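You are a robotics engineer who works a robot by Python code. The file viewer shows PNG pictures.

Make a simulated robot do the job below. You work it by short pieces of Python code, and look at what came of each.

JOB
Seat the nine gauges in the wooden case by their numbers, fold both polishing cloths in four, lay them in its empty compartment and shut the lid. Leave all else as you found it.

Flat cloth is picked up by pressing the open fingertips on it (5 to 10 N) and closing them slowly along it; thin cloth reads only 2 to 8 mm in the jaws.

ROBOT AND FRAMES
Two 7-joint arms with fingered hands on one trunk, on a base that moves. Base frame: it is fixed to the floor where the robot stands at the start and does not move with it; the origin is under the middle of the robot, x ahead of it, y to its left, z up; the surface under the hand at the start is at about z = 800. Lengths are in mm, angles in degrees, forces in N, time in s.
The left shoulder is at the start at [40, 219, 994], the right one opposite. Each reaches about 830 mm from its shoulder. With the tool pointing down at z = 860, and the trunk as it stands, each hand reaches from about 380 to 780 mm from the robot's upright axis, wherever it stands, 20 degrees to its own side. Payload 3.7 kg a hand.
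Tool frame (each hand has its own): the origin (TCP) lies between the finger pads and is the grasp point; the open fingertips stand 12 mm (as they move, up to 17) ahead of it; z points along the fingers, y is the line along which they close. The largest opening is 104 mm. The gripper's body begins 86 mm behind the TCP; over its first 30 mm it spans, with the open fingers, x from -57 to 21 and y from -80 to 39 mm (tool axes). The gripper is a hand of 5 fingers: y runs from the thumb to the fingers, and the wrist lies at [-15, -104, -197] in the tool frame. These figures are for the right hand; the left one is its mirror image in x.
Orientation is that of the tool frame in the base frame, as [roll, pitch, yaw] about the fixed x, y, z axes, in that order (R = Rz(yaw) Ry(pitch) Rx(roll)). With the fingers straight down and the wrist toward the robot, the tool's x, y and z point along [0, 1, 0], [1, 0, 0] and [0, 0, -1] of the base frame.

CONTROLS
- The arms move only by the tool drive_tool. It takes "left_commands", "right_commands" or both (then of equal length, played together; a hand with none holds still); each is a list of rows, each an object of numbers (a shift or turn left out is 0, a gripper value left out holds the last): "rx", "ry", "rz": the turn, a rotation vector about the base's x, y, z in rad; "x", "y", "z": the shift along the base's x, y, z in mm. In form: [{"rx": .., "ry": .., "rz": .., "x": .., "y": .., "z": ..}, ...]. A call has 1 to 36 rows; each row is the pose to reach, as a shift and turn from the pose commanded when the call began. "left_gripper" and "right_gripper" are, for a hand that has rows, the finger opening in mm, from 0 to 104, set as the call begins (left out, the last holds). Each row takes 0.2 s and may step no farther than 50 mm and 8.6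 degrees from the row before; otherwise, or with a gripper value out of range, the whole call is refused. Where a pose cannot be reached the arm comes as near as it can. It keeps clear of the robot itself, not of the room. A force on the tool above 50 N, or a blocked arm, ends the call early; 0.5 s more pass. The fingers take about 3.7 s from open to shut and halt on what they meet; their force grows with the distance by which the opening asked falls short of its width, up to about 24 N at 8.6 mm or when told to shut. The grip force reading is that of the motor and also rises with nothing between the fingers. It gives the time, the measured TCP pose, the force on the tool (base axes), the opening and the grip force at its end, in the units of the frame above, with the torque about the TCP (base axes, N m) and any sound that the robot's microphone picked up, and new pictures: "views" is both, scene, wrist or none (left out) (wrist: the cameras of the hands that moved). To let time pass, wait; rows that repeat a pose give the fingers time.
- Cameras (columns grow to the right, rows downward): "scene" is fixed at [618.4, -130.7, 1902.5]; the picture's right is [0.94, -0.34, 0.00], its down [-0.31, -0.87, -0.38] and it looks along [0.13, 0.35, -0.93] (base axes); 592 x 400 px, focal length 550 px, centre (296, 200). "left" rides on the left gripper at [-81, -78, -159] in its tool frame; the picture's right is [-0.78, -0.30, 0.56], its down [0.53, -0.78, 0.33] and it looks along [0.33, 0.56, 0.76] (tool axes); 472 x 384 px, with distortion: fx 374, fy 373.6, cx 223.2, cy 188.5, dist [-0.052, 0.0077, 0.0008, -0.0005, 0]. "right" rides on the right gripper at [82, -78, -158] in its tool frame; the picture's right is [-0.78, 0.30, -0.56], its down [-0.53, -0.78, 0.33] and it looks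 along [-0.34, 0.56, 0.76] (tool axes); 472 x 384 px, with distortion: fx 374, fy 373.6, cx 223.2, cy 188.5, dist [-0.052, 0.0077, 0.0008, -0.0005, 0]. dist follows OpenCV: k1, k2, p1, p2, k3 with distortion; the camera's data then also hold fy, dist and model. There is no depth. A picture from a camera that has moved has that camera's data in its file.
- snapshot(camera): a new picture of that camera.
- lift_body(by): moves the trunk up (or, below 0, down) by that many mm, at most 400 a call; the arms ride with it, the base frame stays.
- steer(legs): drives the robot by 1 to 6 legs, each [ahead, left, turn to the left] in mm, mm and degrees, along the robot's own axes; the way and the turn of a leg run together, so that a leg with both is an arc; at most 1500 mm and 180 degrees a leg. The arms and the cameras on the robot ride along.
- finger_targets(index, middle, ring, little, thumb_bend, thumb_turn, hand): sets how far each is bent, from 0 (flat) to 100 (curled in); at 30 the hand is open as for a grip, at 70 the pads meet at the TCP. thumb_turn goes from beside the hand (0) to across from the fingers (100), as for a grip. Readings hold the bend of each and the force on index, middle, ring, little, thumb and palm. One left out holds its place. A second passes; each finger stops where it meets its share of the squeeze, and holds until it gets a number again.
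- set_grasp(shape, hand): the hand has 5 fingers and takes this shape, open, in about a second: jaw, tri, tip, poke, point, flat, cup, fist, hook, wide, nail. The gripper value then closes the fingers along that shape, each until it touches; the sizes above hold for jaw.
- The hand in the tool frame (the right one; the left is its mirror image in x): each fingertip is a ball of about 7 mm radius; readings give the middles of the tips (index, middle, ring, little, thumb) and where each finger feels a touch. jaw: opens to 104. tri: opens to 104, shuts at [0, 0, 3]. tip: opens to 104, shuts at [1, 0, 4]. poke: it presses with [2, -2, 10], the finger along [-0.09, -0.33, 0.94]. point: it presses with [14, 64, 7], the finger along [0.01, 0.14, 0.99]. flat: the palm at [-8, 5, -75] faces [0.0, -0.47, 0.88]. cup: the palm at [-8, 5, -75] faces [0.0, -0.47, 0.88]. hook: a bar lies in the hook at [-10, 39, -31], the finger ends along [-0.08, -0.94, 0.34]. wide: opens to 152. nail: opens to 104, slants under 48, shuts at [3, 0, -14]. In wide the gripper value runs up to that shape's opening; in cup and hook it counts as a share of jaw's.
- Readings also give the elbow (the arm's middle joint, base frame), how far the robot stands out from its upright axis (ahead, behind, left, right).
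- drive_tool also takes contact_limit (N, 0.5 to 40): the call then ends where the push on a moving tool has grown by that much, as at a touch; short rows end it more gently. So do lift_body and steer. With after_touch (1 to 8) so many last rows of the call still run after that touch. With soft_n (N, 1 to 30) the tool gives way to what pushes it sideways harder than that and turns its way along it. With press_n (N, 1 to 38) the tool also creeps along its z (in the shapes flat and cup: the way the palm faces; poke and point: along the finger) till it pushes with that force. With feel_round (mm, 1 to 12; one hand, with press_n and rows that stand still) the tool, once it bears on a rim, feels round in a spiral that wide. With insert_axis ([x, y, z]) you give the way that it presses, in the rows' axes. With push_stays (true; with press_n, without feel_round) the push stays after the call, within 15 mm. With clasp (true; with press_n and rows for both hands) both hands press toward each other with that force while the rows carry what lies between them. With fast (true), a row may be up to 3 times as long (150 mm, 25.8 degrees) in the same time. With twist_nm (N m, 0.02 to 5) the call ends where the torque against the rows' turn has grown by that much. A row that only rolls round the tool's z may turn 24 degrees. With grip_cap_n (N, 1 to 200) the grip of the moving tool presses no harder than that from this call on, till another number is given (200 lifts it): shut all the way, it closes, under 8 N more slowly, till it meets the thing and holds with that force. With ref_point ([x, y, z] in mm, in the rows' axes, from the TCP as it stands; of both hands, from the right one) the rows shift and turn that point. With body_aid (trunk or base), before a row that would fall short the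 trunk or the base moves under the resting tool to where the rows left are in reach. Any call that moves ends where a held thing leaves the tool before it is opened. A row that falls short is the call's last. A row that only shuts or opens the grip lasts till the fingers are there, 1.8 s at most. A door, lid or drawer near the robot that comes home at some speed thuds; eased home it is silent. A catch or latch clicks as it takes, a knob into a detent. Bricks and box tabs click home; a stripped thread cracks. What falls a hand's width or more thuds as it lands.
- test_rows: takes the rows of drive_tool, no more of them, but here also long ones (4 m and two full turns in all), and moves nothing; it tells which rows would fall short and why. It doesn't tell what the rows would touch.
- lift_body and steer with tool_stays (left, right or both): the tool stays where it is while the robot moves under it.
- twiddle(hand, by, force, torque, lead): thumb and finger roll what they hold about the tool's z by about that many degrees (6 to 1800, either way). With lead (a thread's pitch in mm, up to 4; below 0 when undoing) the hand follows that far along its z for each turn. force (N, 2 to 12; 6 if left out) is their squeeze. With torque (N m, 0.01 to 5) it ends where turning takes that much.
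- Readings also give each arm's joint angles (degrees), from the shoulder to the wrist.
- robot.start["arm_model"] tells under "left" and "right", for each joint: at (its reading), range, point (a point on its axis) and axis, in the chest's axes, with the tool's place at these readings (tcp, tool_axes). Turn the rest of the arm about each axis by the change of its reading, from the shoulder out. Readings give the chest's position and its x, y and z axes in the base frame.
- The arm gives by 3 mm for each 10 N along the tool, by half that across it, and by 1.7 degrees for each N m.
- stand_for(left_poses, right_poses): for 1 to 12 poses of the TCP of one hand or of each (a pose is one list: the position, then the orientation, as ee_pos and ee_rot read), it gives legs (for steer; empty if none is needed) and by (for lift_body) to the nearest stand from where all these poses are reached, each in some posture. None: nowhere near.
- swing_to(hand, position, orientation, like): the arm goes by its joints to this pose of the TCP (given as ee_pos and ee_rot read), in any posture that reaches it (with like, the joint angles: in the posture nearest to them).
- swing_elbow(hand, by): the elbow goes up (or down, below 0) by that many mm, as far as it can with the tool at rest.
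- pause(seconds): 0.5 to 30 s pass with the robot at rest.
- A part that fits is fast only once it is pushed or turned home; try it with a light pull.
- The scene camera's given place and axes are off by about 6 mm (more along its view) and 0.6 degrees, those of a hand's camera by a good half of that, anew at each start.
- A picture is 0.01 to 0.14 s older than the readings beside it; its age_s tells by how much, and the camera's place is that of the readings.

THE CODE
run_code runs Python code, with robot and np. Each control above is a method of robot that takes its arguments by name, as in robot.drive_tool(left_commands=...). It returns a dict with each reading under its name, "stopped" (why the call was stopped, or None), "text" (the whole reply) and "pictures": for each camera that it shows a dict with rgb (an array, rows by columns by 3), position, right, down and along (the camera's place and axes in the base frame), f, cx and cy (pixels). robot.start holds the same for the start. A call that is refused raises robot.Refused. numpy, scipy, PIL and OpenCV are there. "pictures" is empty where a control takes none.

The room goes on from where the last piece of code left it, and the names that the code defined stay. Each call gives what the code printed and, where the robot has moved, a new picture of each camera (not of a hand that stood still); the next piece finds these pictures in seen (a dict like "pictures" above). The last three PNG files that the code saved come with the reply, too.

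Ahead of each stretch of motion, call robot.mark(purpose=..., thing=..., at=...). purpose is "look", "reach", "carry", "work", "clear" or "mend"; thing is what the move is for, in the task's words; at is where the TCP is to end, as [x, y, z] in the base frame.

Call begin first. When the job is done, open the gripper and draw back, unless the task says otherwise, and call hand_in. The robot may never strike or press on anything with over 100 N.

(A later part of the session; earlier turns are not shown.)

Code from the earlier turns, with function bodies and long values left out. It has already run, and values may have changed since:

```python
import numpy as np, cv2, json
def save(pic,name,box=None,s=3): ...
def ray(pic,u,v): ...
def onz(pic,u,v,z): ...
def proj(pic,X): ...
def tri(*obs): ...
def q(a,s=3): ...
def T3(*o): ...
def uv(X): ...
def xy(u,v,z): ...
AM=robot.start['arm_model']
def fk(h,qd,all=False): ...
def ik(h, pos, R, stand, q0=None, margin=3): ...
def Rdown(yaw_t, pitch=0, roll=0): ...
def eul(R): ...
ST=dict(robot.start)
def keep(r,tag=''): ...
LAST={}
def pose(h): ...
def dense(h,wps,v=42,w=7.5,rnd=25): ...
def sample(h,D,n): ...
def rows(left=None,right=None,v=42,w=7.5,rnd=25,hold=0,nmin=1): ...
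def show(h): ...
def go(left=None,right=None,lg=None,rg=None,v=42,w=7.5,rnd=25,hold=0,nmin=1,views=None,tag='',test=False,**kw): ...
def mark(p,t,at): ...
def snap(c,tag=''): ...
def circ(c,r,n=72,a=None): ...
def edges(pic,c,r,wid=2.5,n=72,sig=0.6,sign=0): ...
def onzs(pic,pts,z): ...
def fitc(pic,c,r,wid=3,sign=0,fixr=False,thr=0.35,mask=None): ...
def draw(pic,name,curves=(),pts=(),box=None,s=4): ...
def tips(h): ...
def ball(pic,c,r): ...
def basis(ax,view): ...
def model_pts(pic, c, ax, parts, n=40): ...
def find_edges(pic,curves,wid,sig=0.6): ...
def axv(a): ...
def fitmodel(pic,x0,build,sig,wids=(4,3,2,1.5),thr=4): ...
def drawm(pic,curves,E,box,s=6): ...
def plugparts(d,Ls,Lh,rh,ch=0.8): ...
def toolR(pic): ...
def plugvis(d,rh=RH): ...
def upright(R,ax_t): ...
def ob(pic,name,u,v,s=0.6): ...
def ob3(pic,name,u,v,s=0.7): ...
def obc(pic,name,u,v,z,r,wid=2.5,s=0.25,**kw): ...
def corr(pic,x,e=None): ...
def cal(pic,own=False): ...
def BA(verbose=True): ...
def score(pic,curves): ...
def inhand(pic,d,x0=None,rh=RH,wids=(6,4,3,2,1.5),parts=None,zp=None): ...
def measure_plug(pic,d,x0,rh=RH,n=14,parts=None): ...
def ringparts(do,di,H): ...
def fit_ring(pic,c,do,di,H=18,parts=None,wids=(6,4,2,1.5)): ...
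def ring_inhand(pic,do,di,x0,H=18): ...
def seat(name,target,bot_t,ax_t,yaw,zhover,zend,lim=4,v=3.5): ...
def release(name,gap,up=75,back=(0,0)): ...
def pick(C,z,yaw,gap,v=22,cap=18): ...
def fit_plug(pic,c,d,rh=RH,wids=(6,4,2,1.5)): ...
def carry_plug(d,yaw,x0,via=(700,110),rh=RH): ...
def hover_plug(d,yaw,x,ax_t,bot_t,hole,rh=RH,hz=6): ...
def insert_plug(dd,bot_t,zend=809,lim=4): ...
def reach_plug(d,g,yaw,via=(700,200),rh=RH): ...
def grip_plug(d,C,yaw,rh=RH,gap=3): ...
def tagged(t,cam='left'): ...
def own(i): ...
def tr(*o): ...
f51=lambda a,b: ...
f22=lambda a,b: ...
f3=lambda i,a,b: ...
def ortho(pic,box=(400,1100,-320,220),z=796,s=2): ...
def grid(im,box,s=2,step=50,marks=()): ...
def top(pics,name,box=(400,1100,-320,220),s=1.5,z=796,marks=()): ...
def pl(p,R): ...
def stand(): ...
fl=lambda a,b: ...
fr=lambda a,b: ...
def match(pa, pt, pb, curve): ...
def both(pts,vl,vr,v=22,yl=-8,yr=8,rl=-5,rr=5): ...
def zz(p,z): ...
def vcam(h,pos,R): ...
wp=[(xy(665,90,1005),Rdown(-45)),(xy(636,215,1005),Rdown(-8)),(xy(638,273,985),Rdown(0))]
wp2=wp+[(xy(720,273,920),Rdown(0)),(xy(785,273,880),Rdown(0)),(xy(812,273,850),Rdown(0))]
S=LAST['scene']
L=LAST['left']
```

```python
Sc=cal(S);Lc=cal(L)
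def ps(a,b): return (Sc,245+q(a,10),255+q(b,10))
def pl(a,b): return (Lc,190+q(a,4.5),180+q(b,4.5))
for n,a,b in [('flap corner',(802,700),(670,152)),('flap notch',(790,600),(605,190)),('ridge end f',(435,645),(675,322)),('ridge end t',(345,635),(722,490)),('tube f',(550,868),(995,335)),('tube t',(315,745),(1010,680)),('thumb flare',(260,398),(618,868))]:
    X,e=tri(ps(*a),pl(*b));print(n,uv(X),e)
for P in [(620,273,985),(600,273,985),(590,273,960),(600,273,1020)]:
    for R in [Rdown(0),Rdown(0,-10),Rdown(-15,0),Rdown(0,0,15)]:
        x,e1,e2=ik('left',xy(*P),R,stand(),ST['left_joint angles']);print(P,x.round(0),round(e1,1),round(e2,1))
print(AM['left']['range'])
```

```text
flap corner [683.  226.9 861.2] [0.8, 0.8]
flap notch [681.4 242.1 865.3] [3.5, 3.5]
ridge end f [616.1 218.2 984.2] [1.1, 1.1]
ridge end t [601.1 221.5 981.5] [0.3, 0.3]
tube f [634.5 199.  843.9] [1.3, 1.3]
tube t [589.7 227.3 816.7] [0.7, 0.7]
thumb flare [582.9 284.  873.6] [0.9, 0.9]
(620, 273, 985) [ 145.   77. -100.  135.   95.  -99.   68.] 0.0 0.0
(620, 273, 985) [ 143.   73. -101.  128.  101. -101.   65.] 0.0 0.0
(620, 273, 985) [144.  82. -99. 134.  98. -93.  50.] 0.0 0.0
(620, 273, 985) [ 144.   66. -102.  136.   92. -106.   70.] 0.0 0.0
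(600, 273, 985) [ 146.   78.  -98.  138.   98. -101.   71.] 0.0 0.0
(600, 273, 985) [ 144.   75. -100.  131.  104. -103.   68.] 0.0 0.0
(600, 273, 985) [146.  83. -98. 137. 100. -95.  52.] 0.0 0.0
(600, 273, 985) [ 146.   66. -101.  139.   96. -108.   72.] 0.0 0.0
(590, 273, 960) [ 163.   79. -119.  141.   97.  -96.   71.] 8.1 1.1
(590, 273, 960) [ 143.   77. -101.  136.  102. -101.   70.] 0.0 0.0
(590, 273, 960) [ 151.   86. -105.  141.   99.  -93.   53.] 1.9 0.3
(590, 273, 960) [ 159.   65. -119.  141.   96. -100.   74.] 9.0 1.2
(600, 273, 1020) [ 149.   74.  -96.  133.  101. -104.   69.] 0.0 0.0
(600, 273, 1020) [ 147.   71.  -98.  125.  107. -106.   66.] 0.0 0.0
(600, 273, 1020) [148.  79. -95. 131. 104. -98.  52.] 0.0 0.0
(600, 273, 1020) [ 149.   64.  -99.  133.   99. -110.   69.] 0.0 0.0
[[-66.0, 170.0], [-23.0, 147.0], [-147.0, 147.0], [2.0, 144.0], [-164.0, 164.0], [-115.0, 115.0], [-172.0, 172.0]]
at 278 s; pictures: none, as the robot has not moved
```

```python
mark('mend','pink polishing cloth',xy(598,268,1010))
r=go(left=[(xy(620,270,1018),Rdown(0,-3)),(xy(598,268,1005),Rdown(0,-7))],v=16,w=5,views='both',tag='pk_free')
S=LAST['scene'];L=LAST['left']
save(S,'s.png',(225,245,345,355),9)
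save(L,'l.png',(150,150,472,384),3.5)
```

```text
t 279.8 rows 5 stopped: None {}
left uv [ 597.9  268.1 1005. ] rot [-173.3   -0.1   71.8] F [-0.2  0.8 -0.3] gap 0.0 gF 22.1 ff [0.0, 0.1, 0.0, 0.1, 0.1, 0.1] q [ 146.   73.  -97.  131.  104. -105.   70.]
at 280 s; pictures: scene, left, s.png, l.png
```

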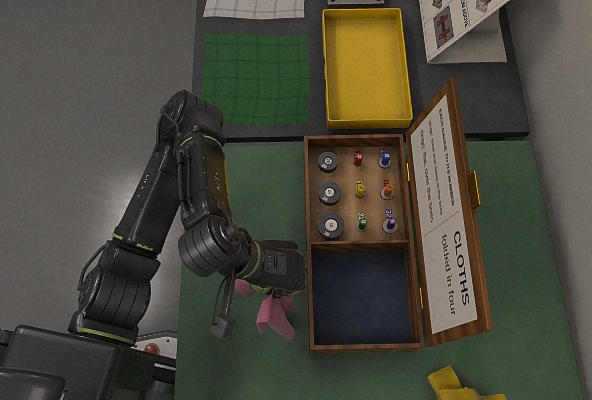

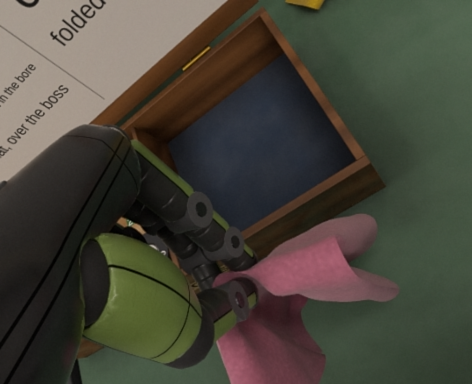

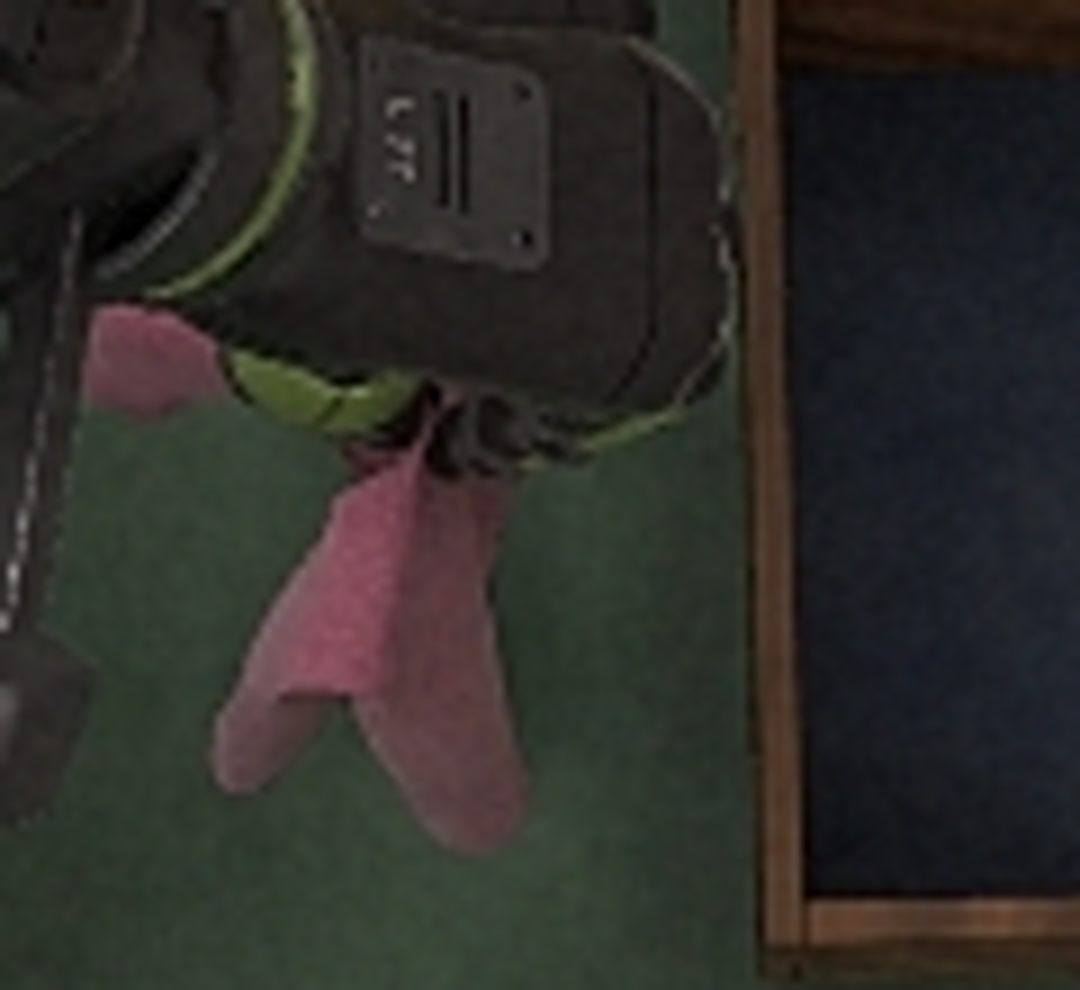

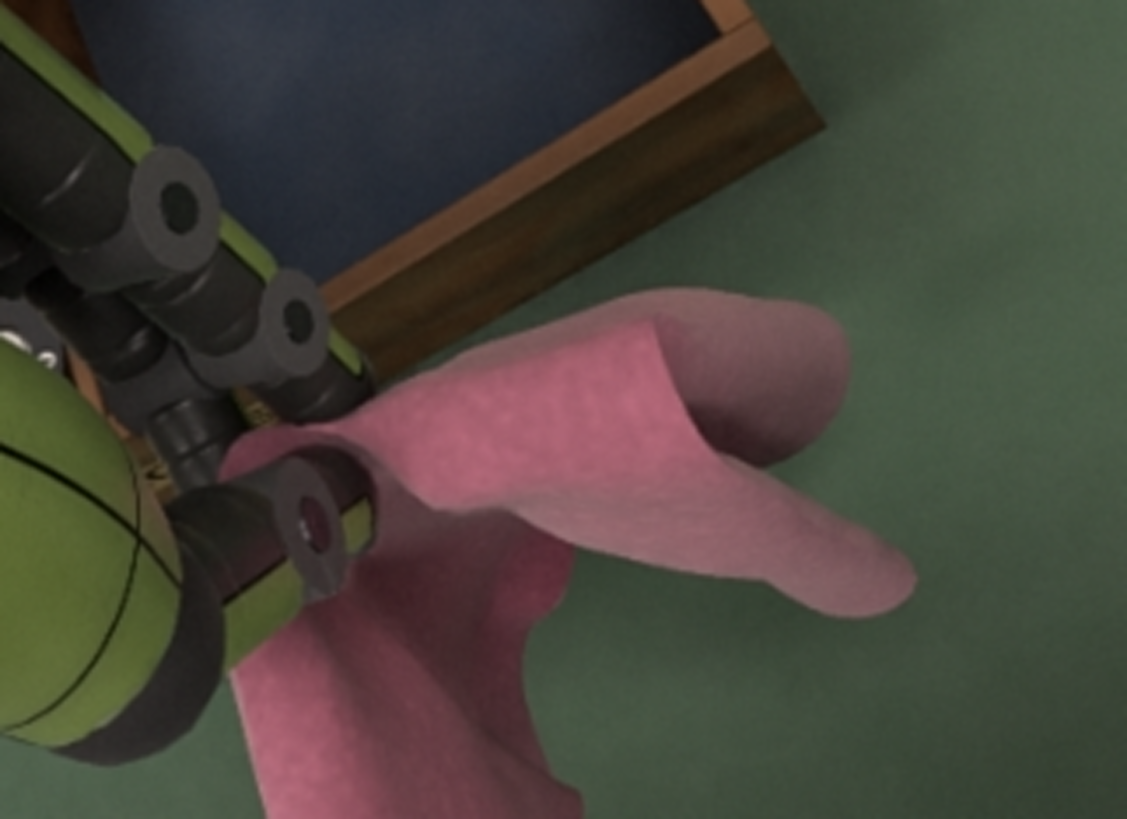

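```python
wp=[(xy(602,296,965),Rdown(0,-10)),(xy(628,300,922),Rdown(0,-12)),(xy(668,295,906),Rdown(0,-10)),(xy(735,285,897),Rdown(0,-5)),(xy(785,277,880),Rdown(0,0))]
go(left=wp,v=16,test=True)
mark('carry','pink polishing cloth',xy(812,273,835))
r=go(left=wp,v=16,w=5,views='both',tag='pk_sweep')
S=LAST['scene'];L=LAST['left']
save(S,'s.png',(285,230,435,360),7)
save(L,'l.png',None,2)
```

```text
every row is in reach
left fingertips at the last pose, as now bent (base frame): [[826.0, 6.0, 878.0], [829.0, 25.0, 879.0], [836.0, 39.0, 945.0], [839.0, 50.0, 950.0], [816.0, 16.0, 878.0]]
t 286.5 rows 18 stopped: None {}
left uv [785.8 276.3 879.6] rot [-179.8    0.    71.4] F [-0.2  0.7 -0.3] gap 0.0 gF 21.7 ff [0.0, 0.1, 0.0, 0.0, 0.0, 0.1] q [ 123.   69. -114.  114.   72.  -72.   60.]
at 287 s; pictures: scene, left, s.png, l.png
```

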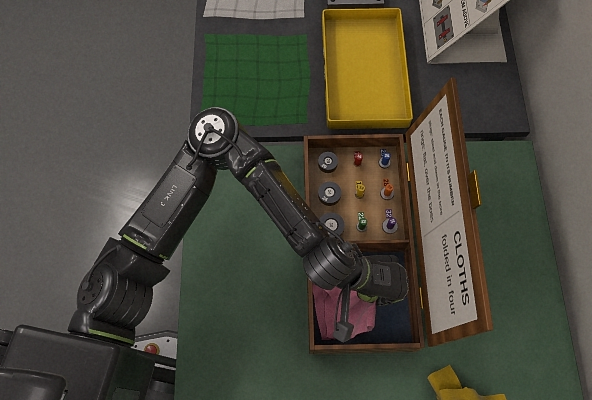

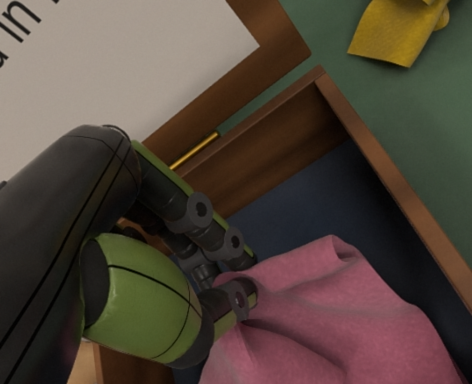

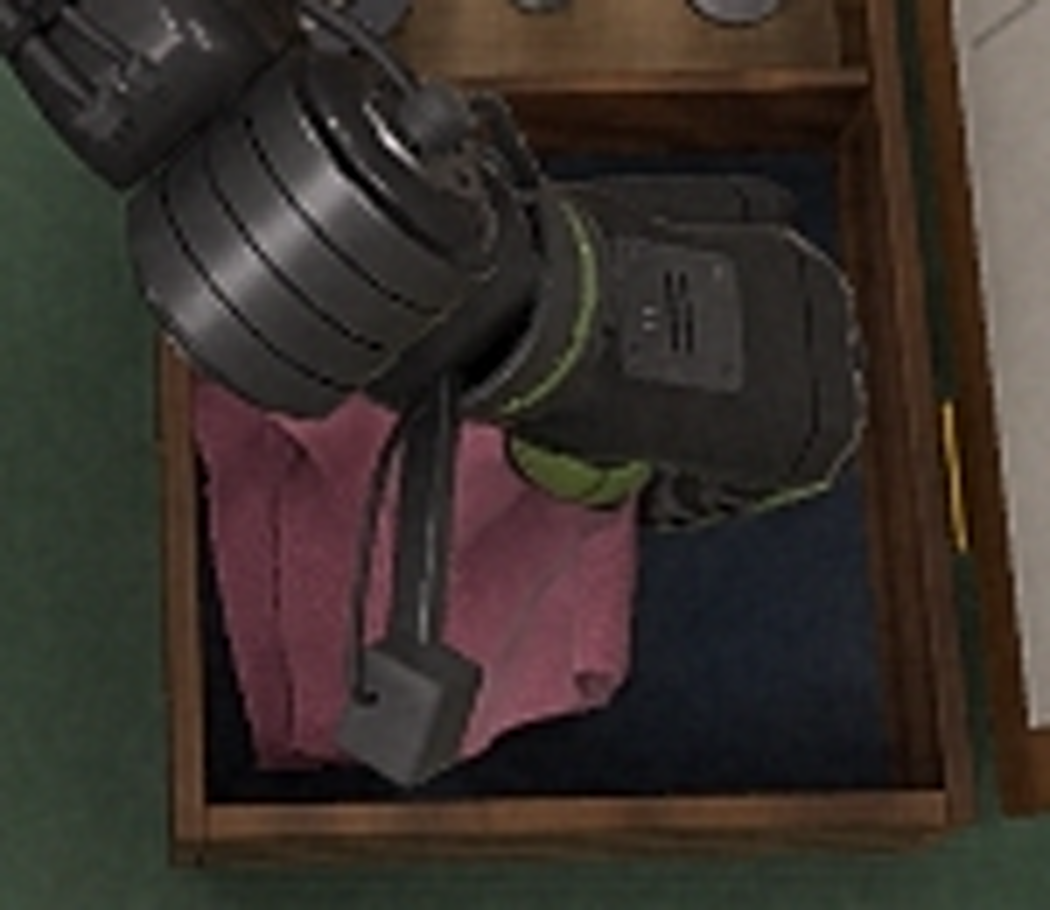

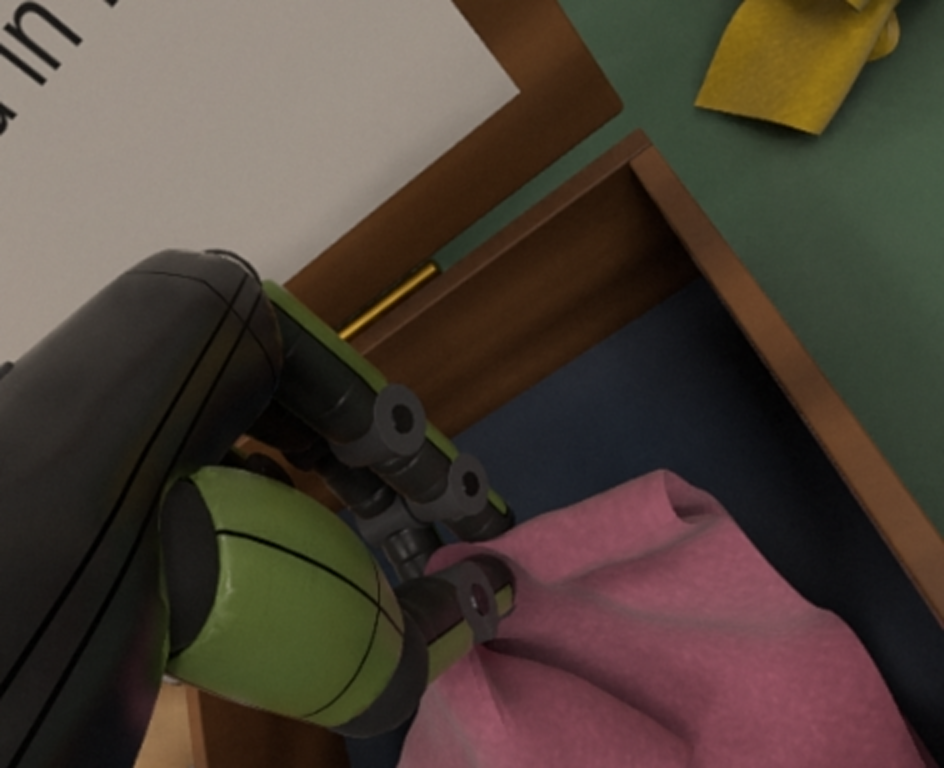

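```python
r=go(left=[(xy(806,276,858),Rdown(0,4)),(xy(817,276,836),Rdown(0,7))],v=12,w=4,views='both',tag='pk_down',contact_limit=4)
S=LAST['scene'];L=LAST['left']
save(S,'s.png',(285,230,435,360),7)
save(L,'l.png',None,2)
```

```text
t 289.3 rows 6 stopped: None {}
left uv [816.  276.5 836.4] rot [172.8   0.1  71.5] F [0.1 0.3 0.1] gap 0.0 gF 22.4 ff [0.0, 0.1, 0.0, 0.0, 0.0, 0.0] q [ 116.   70. -116.  114.   57.  -63.   68.]
at 289 s; pictures: scene, left, s.png, l.png
```

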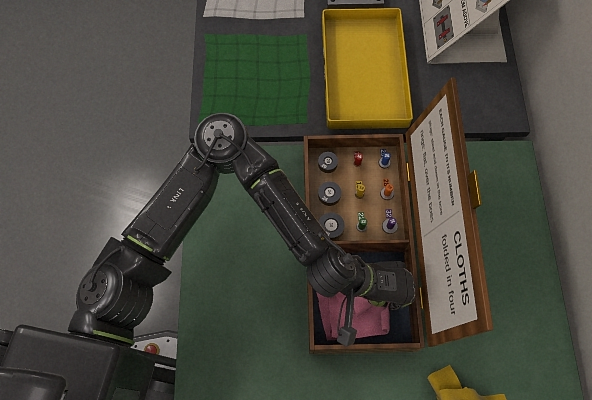

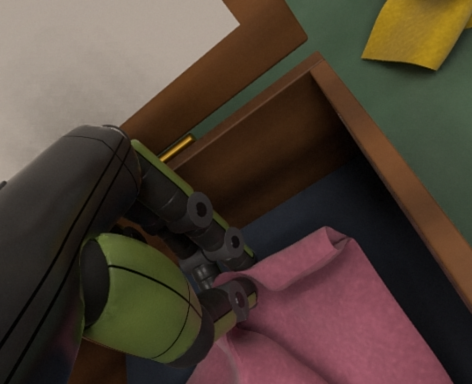

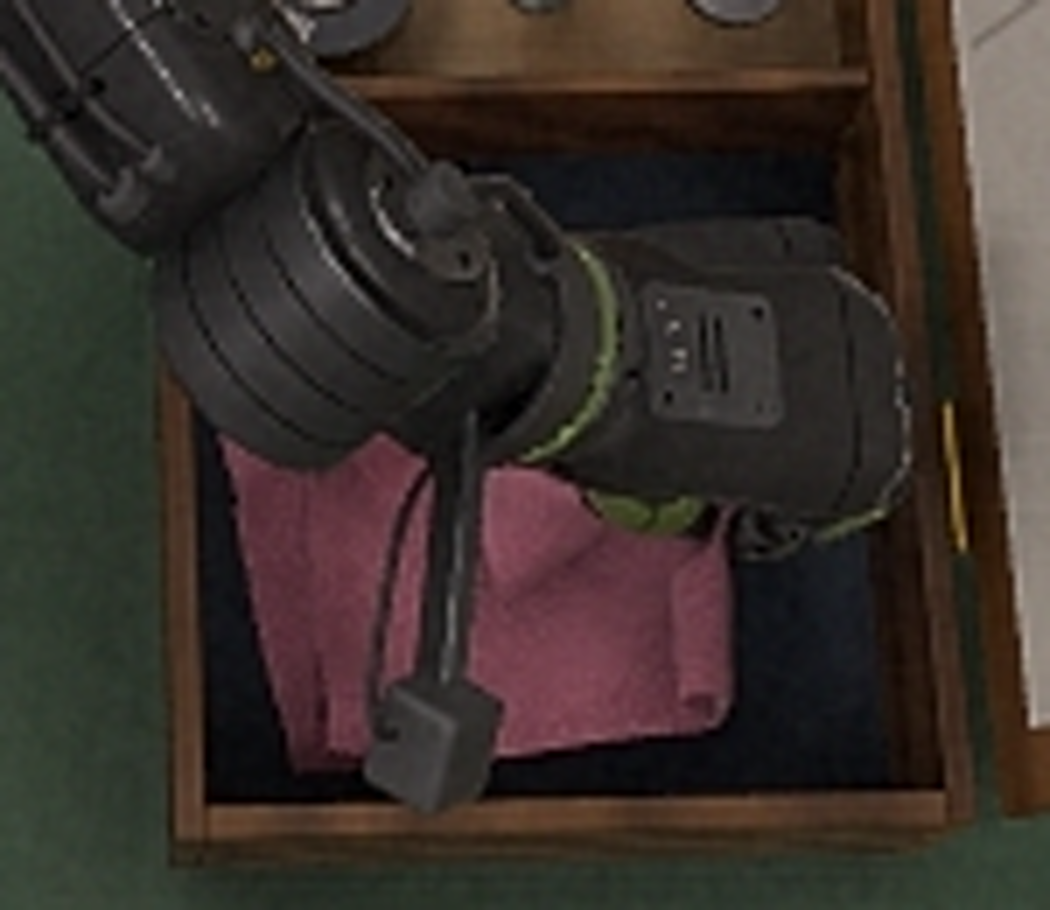

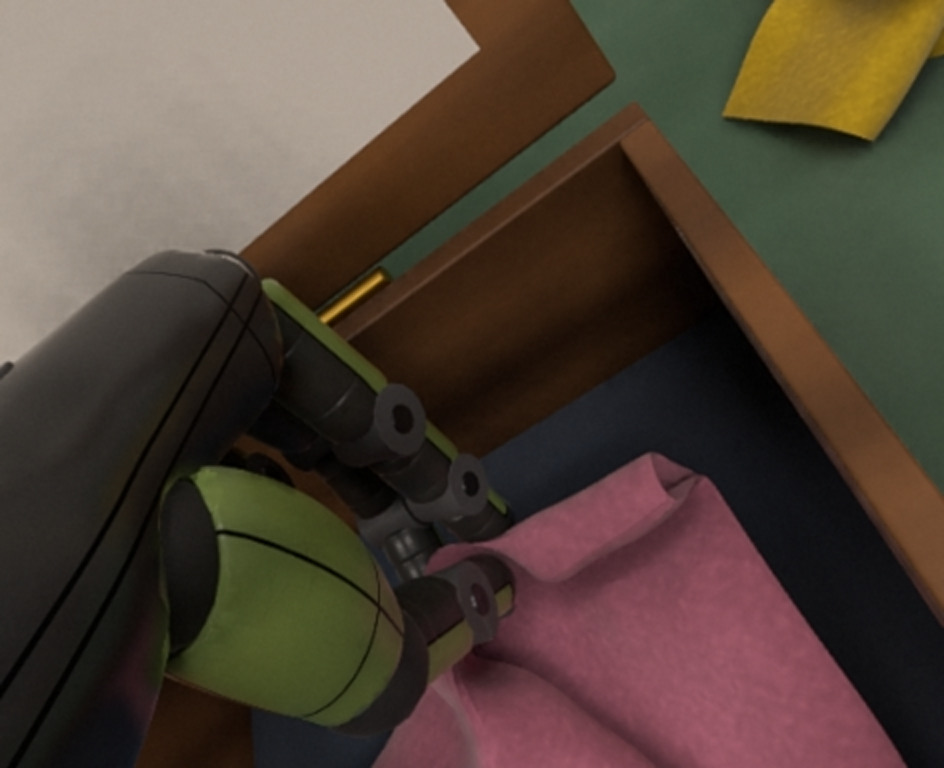

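```python
mark('clear','pink polishing cloth',xy(790,40,990))
r=go(left=[(xy(814,276.5,837),Rdown(0,7))],lg=19,hold=2)
r=go(left=[(xy(812,276,885),Rdown(0,6),14),(xy(790,240,960),Rdown(0,4),30),(xy(790,40,990),Rdown(-10,5,-5),40)],views='both',tag='pk_rel')
S=LAST['scene'];L=LAST['left']
save(S,'s.png',(285,230,435,360),7)
save(L,'l.png',None,2)
```

```text
t 290.3 rows 3 stopped: None {}
left uv [808.8 275.5 835. ] rot [172.7   0.   71.4] F [-11.1   2.6  -4.2] gap 18.8 gF 0.0 ff [0.0, 10.9, 0.0, 0.0, 0.1, 0.0] q [ 115.   70. -116.  116.   56.  -63.   68.]
t 294.1 rows 13 stopped: None {}
left uv [795.   41.4 991.4] rot [175.4   5.1  61.2] F [-0.1  0.3 -0.2] gap 18.8 gF 0.1 ff [0.1, 0.1, 0.1, 0.0, 0.0, 0.1] q [ 125.   34. -103.   97.   83.  -72.   70.]
at 294 s; pictures: scene, left, s.png, l.png
```

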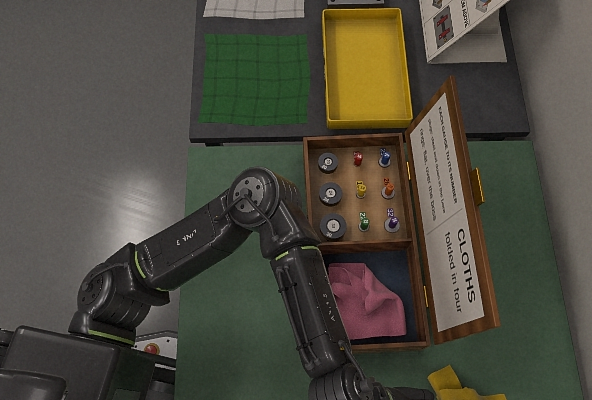

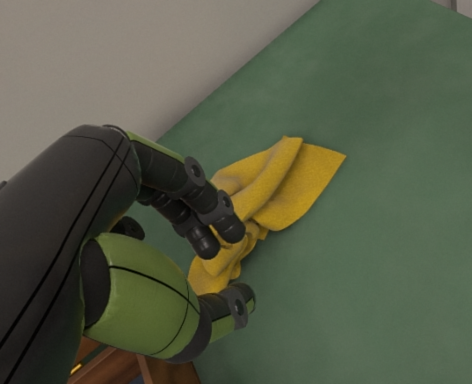

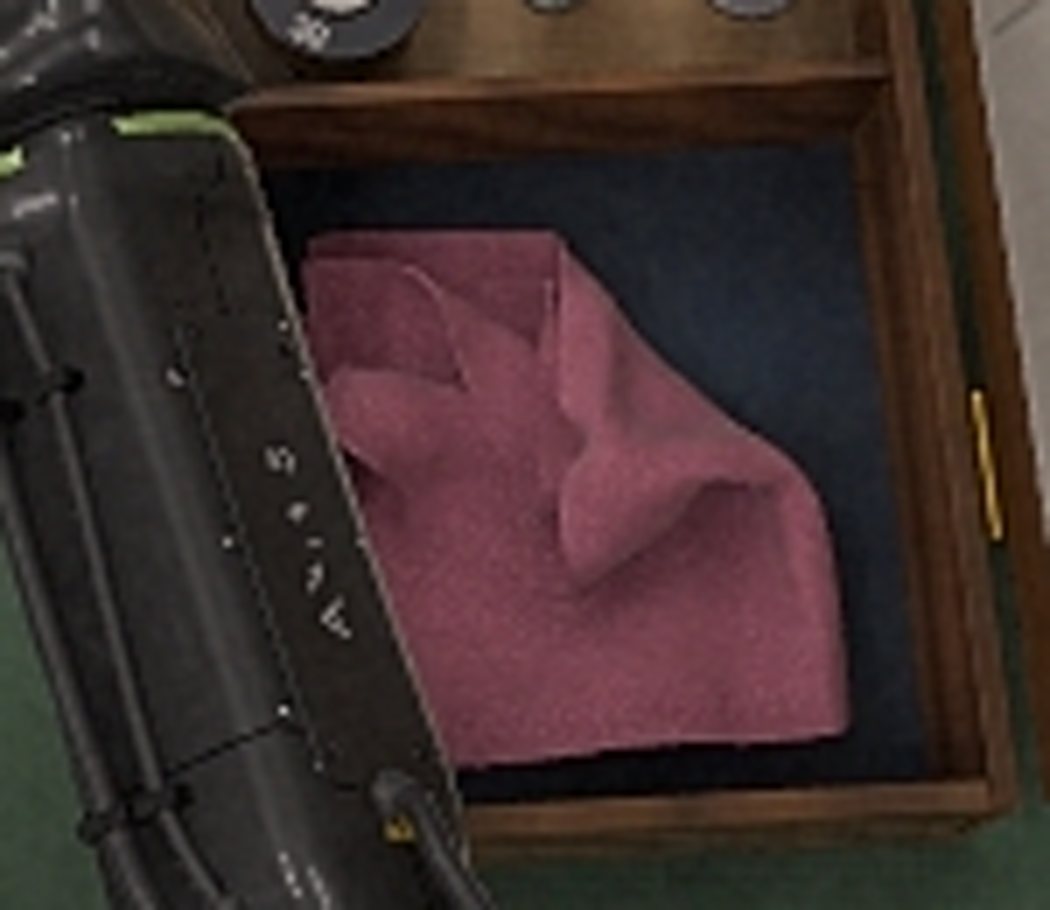

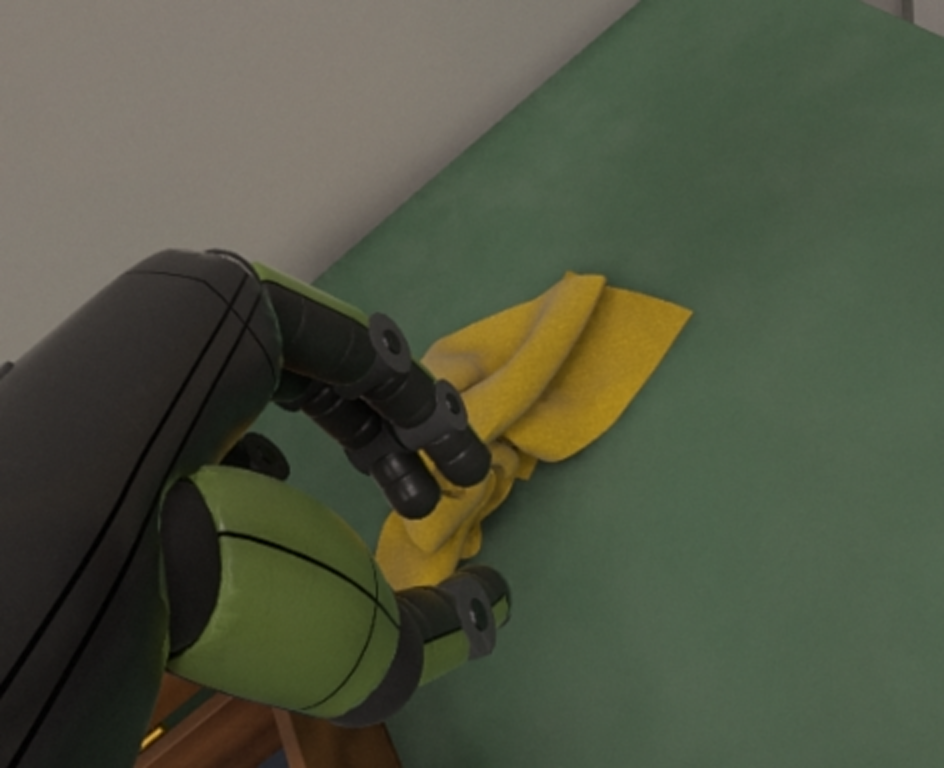

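```python
Sc=cal(S)
old=tagged('pk_down','scene')
save(S,'s.png',(295,120,505,360),5)
def sp(a,b,z): return uv(onz(Sc,285+q(a,7),230+q(b,7),z)).round(0)
for n,a,b,z in [('tip',580,590,835),('pinch',790,480,825),('closed corner',845,730,818),('left',560,232,816),('frontleft',315,238,815),('rim back right outer',1015,803,875),('rim back right inner',985,780,875),('divider back',885,72,867)]:
    print(n,sp(a,b,z))
top([old,S],'t.png',(620,940,150,660),2.0,z=875)
```

```text
tip [768. 250. 835.]
pinch [831. 281. 825.]
closed corner [841. 213. 818.]
left [772. 357. 816.]
frontleft [700. 357. 815.]
rim back right outer [872. 185. 875.]
rim back right inner [865. 192. 875.]
divider back [860. 388. 867.]
at 294 s; pictures: s.png
```

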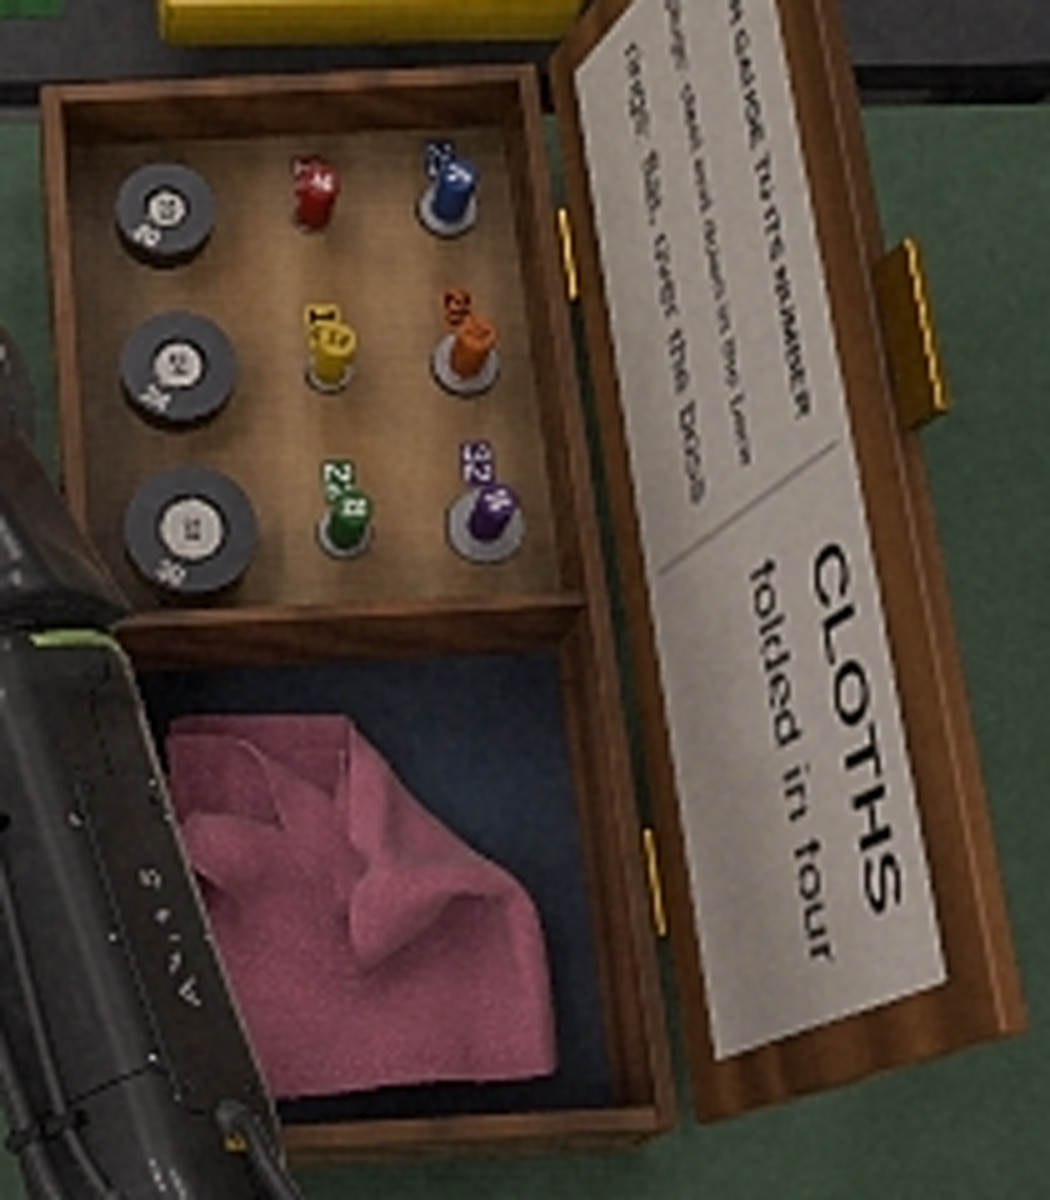

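```python
import os;print(os.getcwd(),[f for f in os.listdir('.') if f.startswith('t.')])
top([cal(old),Sc],'t2.png',(620,940,150,660),1.3,z=875)
# hand mask in left camera (gap ~19): polygon
HM=np.zeros((384,472),np.uint8)
cv2.fillPoly(HM,[np.array([(0,190),(70,125),(125,123),(200,157),(246,235),(222,260),(256,290),(256,310),(205,355),(150,365),(85,342),(75,384),(0,384)],np.int32)],1)
def visfrac(pos,R,pts,h='left'):
    c=vcam(h,pos,R);p=proj(c,pts);ok=(p[:,0]>2)&(p[:,0]<469)&(p[:,1]>2)&(p[:,1]<381)
    pi=np.clip(p.astype(int),0,[471,383]);return (ok&(HM[pi[:,1],pi[:,0]]==0))
G=np.array([xy(u,v,820) for u in range(685,846,16) for v in range(205,366,16)])
res=[]
for yaw in (0,-20,-40,-60):
  for z in (950,980):
    for u in range(660,821,20):
        for v in range(180,381,20):
            res.append((visfrac(xy(u,v,z),Rdown(yaw),G).mean(),yaw,z,u,v))
res.sort(reverse=True)
for yaw in (0,-20,-40,-60): print([(round(r[0],2),)+r[1:] for r in res if r[1]==yaw][:5])
```

```text
/workdir/runs/start0 ['t.png']
[(np.float64(1.0), 0, 980, 680, 320), (np.float64(1.0), 0, 980, 660, 340), (np.float64(1.0), 0, 980, 660, 320), (np.float64(1.0), 0, 950, 660, 340), (np.float64(0.99), 0, 980, 700, 320)]
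[(np.float64(1.0), -20, 980, 680, 380), (np.float64(1.0), -20, 980, 660, 380), (np.float64(1.0), -20, 950, 680, 380), (np.float64(1.0), -20, 950, 660, 380), (np.float64(0.98), -20, 980, 700, 360)]
[(np.float64(0.99), -40, 980, 740, 360), (np.float64(0.98), -40, 980, 740, 380), (np.float64(0.98), -40, 980, 720, 380), (np.float64(0.98), -40, 950, 740, 380), (np.float64(0.97), -40, 980, 760, 360)]
[(np.float64(1.0), -60, 980, 780, 380), (np.float64(1.0), -60, 980, 780, 360), (np.float64(1.0), -60, 980, 780, 340), (np.float64(1.0), -60, 980, 780, 320), (np.float64(1.0), -60, 980, 760, 380)]
at 294 s; pictures: t2.png
```

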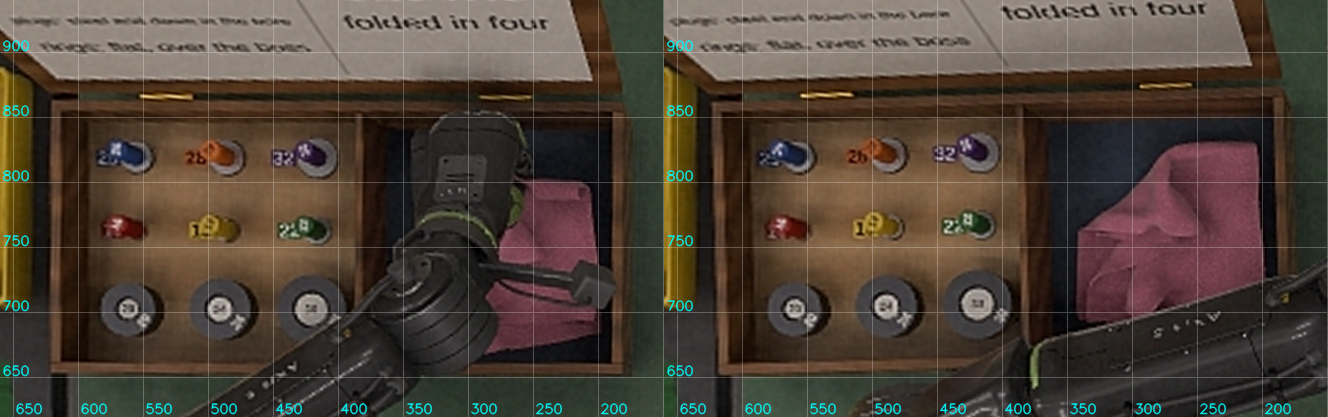

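```python
mark('mend','pink polishing cloth',xy(775,255,835))
r=go(left=[(xy(770,310,965),Rdown(-58))],lg=34,views='both',tag='pk_look')
S=LAST['scene'];L=LAST['left']
save(S,'s.png',(285,230,435,360),7)
save(L,'l.png',(150,0,472,384),3)
```

```text
t 296.8 rows 8 stopped: None {}
left uv [769.8 309.9 965.6] rot [179.8  -0.2  13.4] F [-0.1  0.2 -0.2] gap 34.0 gF 0.0 ff [0.0, 0.1, 0.1, 0.1, 0.0, 0.0] q [120.  73. -96.  91. 115. -78. -24.]
at 297 s; pictures: scene, left, s.png, l.png
```

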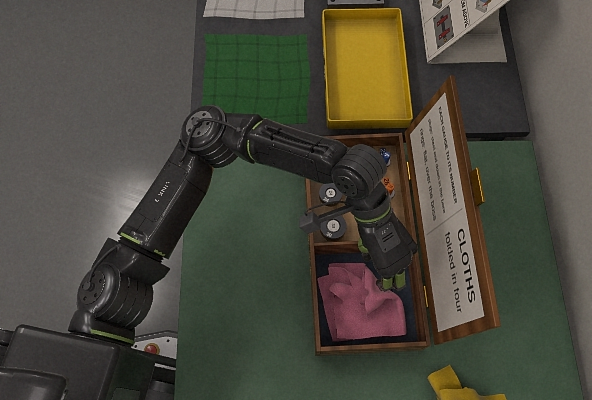

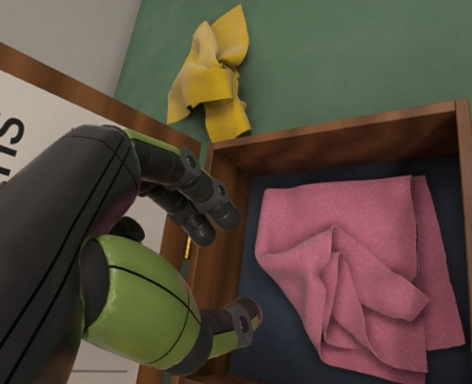

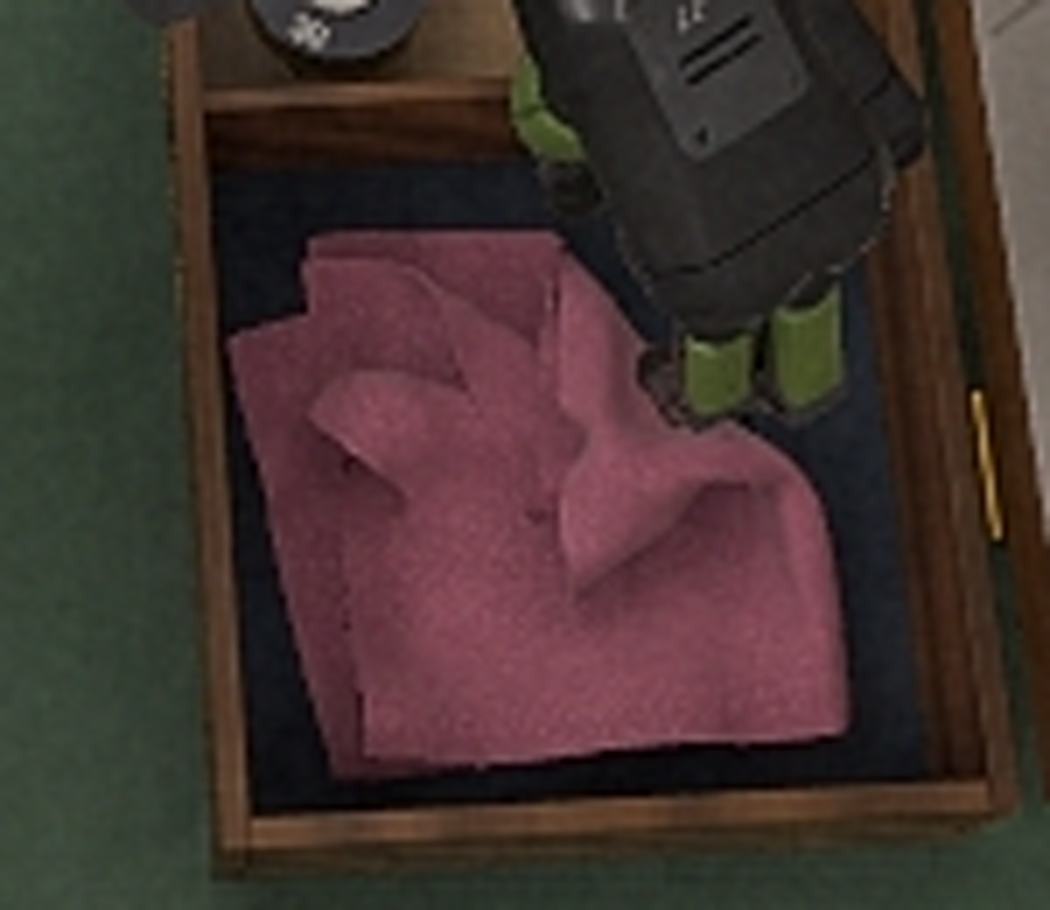

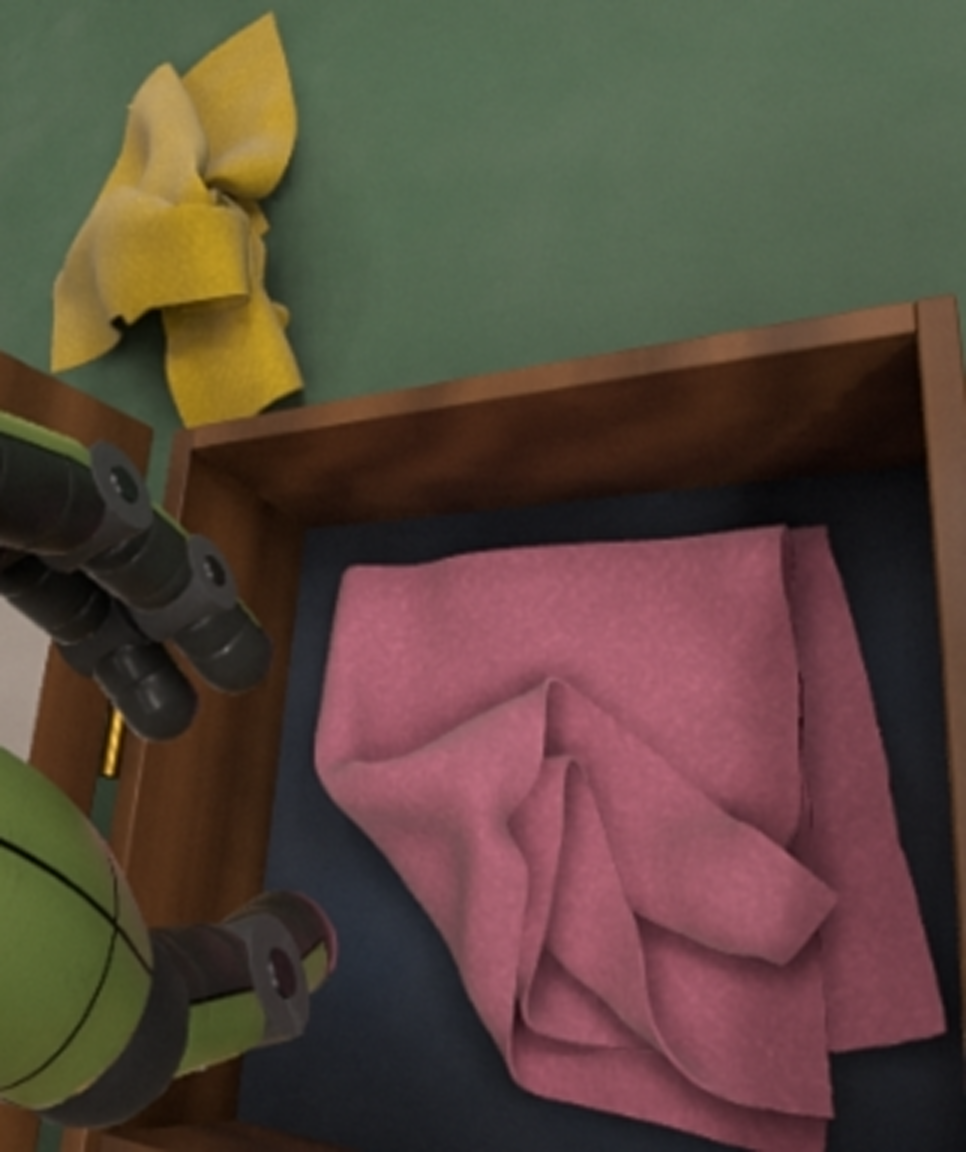

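```python
Sc=cal(S);Lc=cal(L)
def ps(a,b): return (Sc,285+q(a,7),230+q(b,7))
def pl(a,b): return (Lc,150+q(a,3),q(b,3))
for n,a,b in [('outer tip',(580,592),(552,680)),('inner tip',(540,512),(570,757)),('old pinch',(790,485),(325,768)),('closed corner',(845,730),(345,568)),('A corner',(310,415),(835,900)),('A2',(360,370),(783,963)),('B corner',(305,260),(833,1117)),('C corner',(230,342),(945,1030)),('tube top',(365,755),(785,527)),('tube bot',(332,777),(825,527)),('D bend',(560,235),(515,1075)),('D kink',(562,405),(510,825))]:
    X,e=tri(ps(*a),pl(*b));print(n,uv(X),e)
top([Lc,Sc],'t2.png',(650,880,170,400),3,z=822)
save(L,'l.png',(240,160,472,384),5)
```

```text
outer tip [768.3 251.5 818.1] [1.9, 1.9]
inner tip [758.8 273.7 823.4] [0.9, 0.9]
old pinch [830.9 280.3 825.9] [0.9, 0.9]
closed corner [841.  212.8 814.8] [0.6, 0.6]
A corner [695.  303.6 821.2] [1.2, 1.2]
A2 [709.7 319.2 805.5] [2.7, 2.7]
B corner [696.2 351.5 810.4] [1.3, 1.3]
C corner [673.6 328.5 808.6] [1.1, 1.1]
tube top [706.7 208.9 819. ] [0.6, 0.6]
tube bot [698.3 204.7 806.9] [0.4, 0.4]
D bend [772.1 357.4 808.3] [1.0, 1.0]
D kink [763.  297.1 853.1] [1.5, 1.5]
at 297 s; pictures: t2.png, l.png
```

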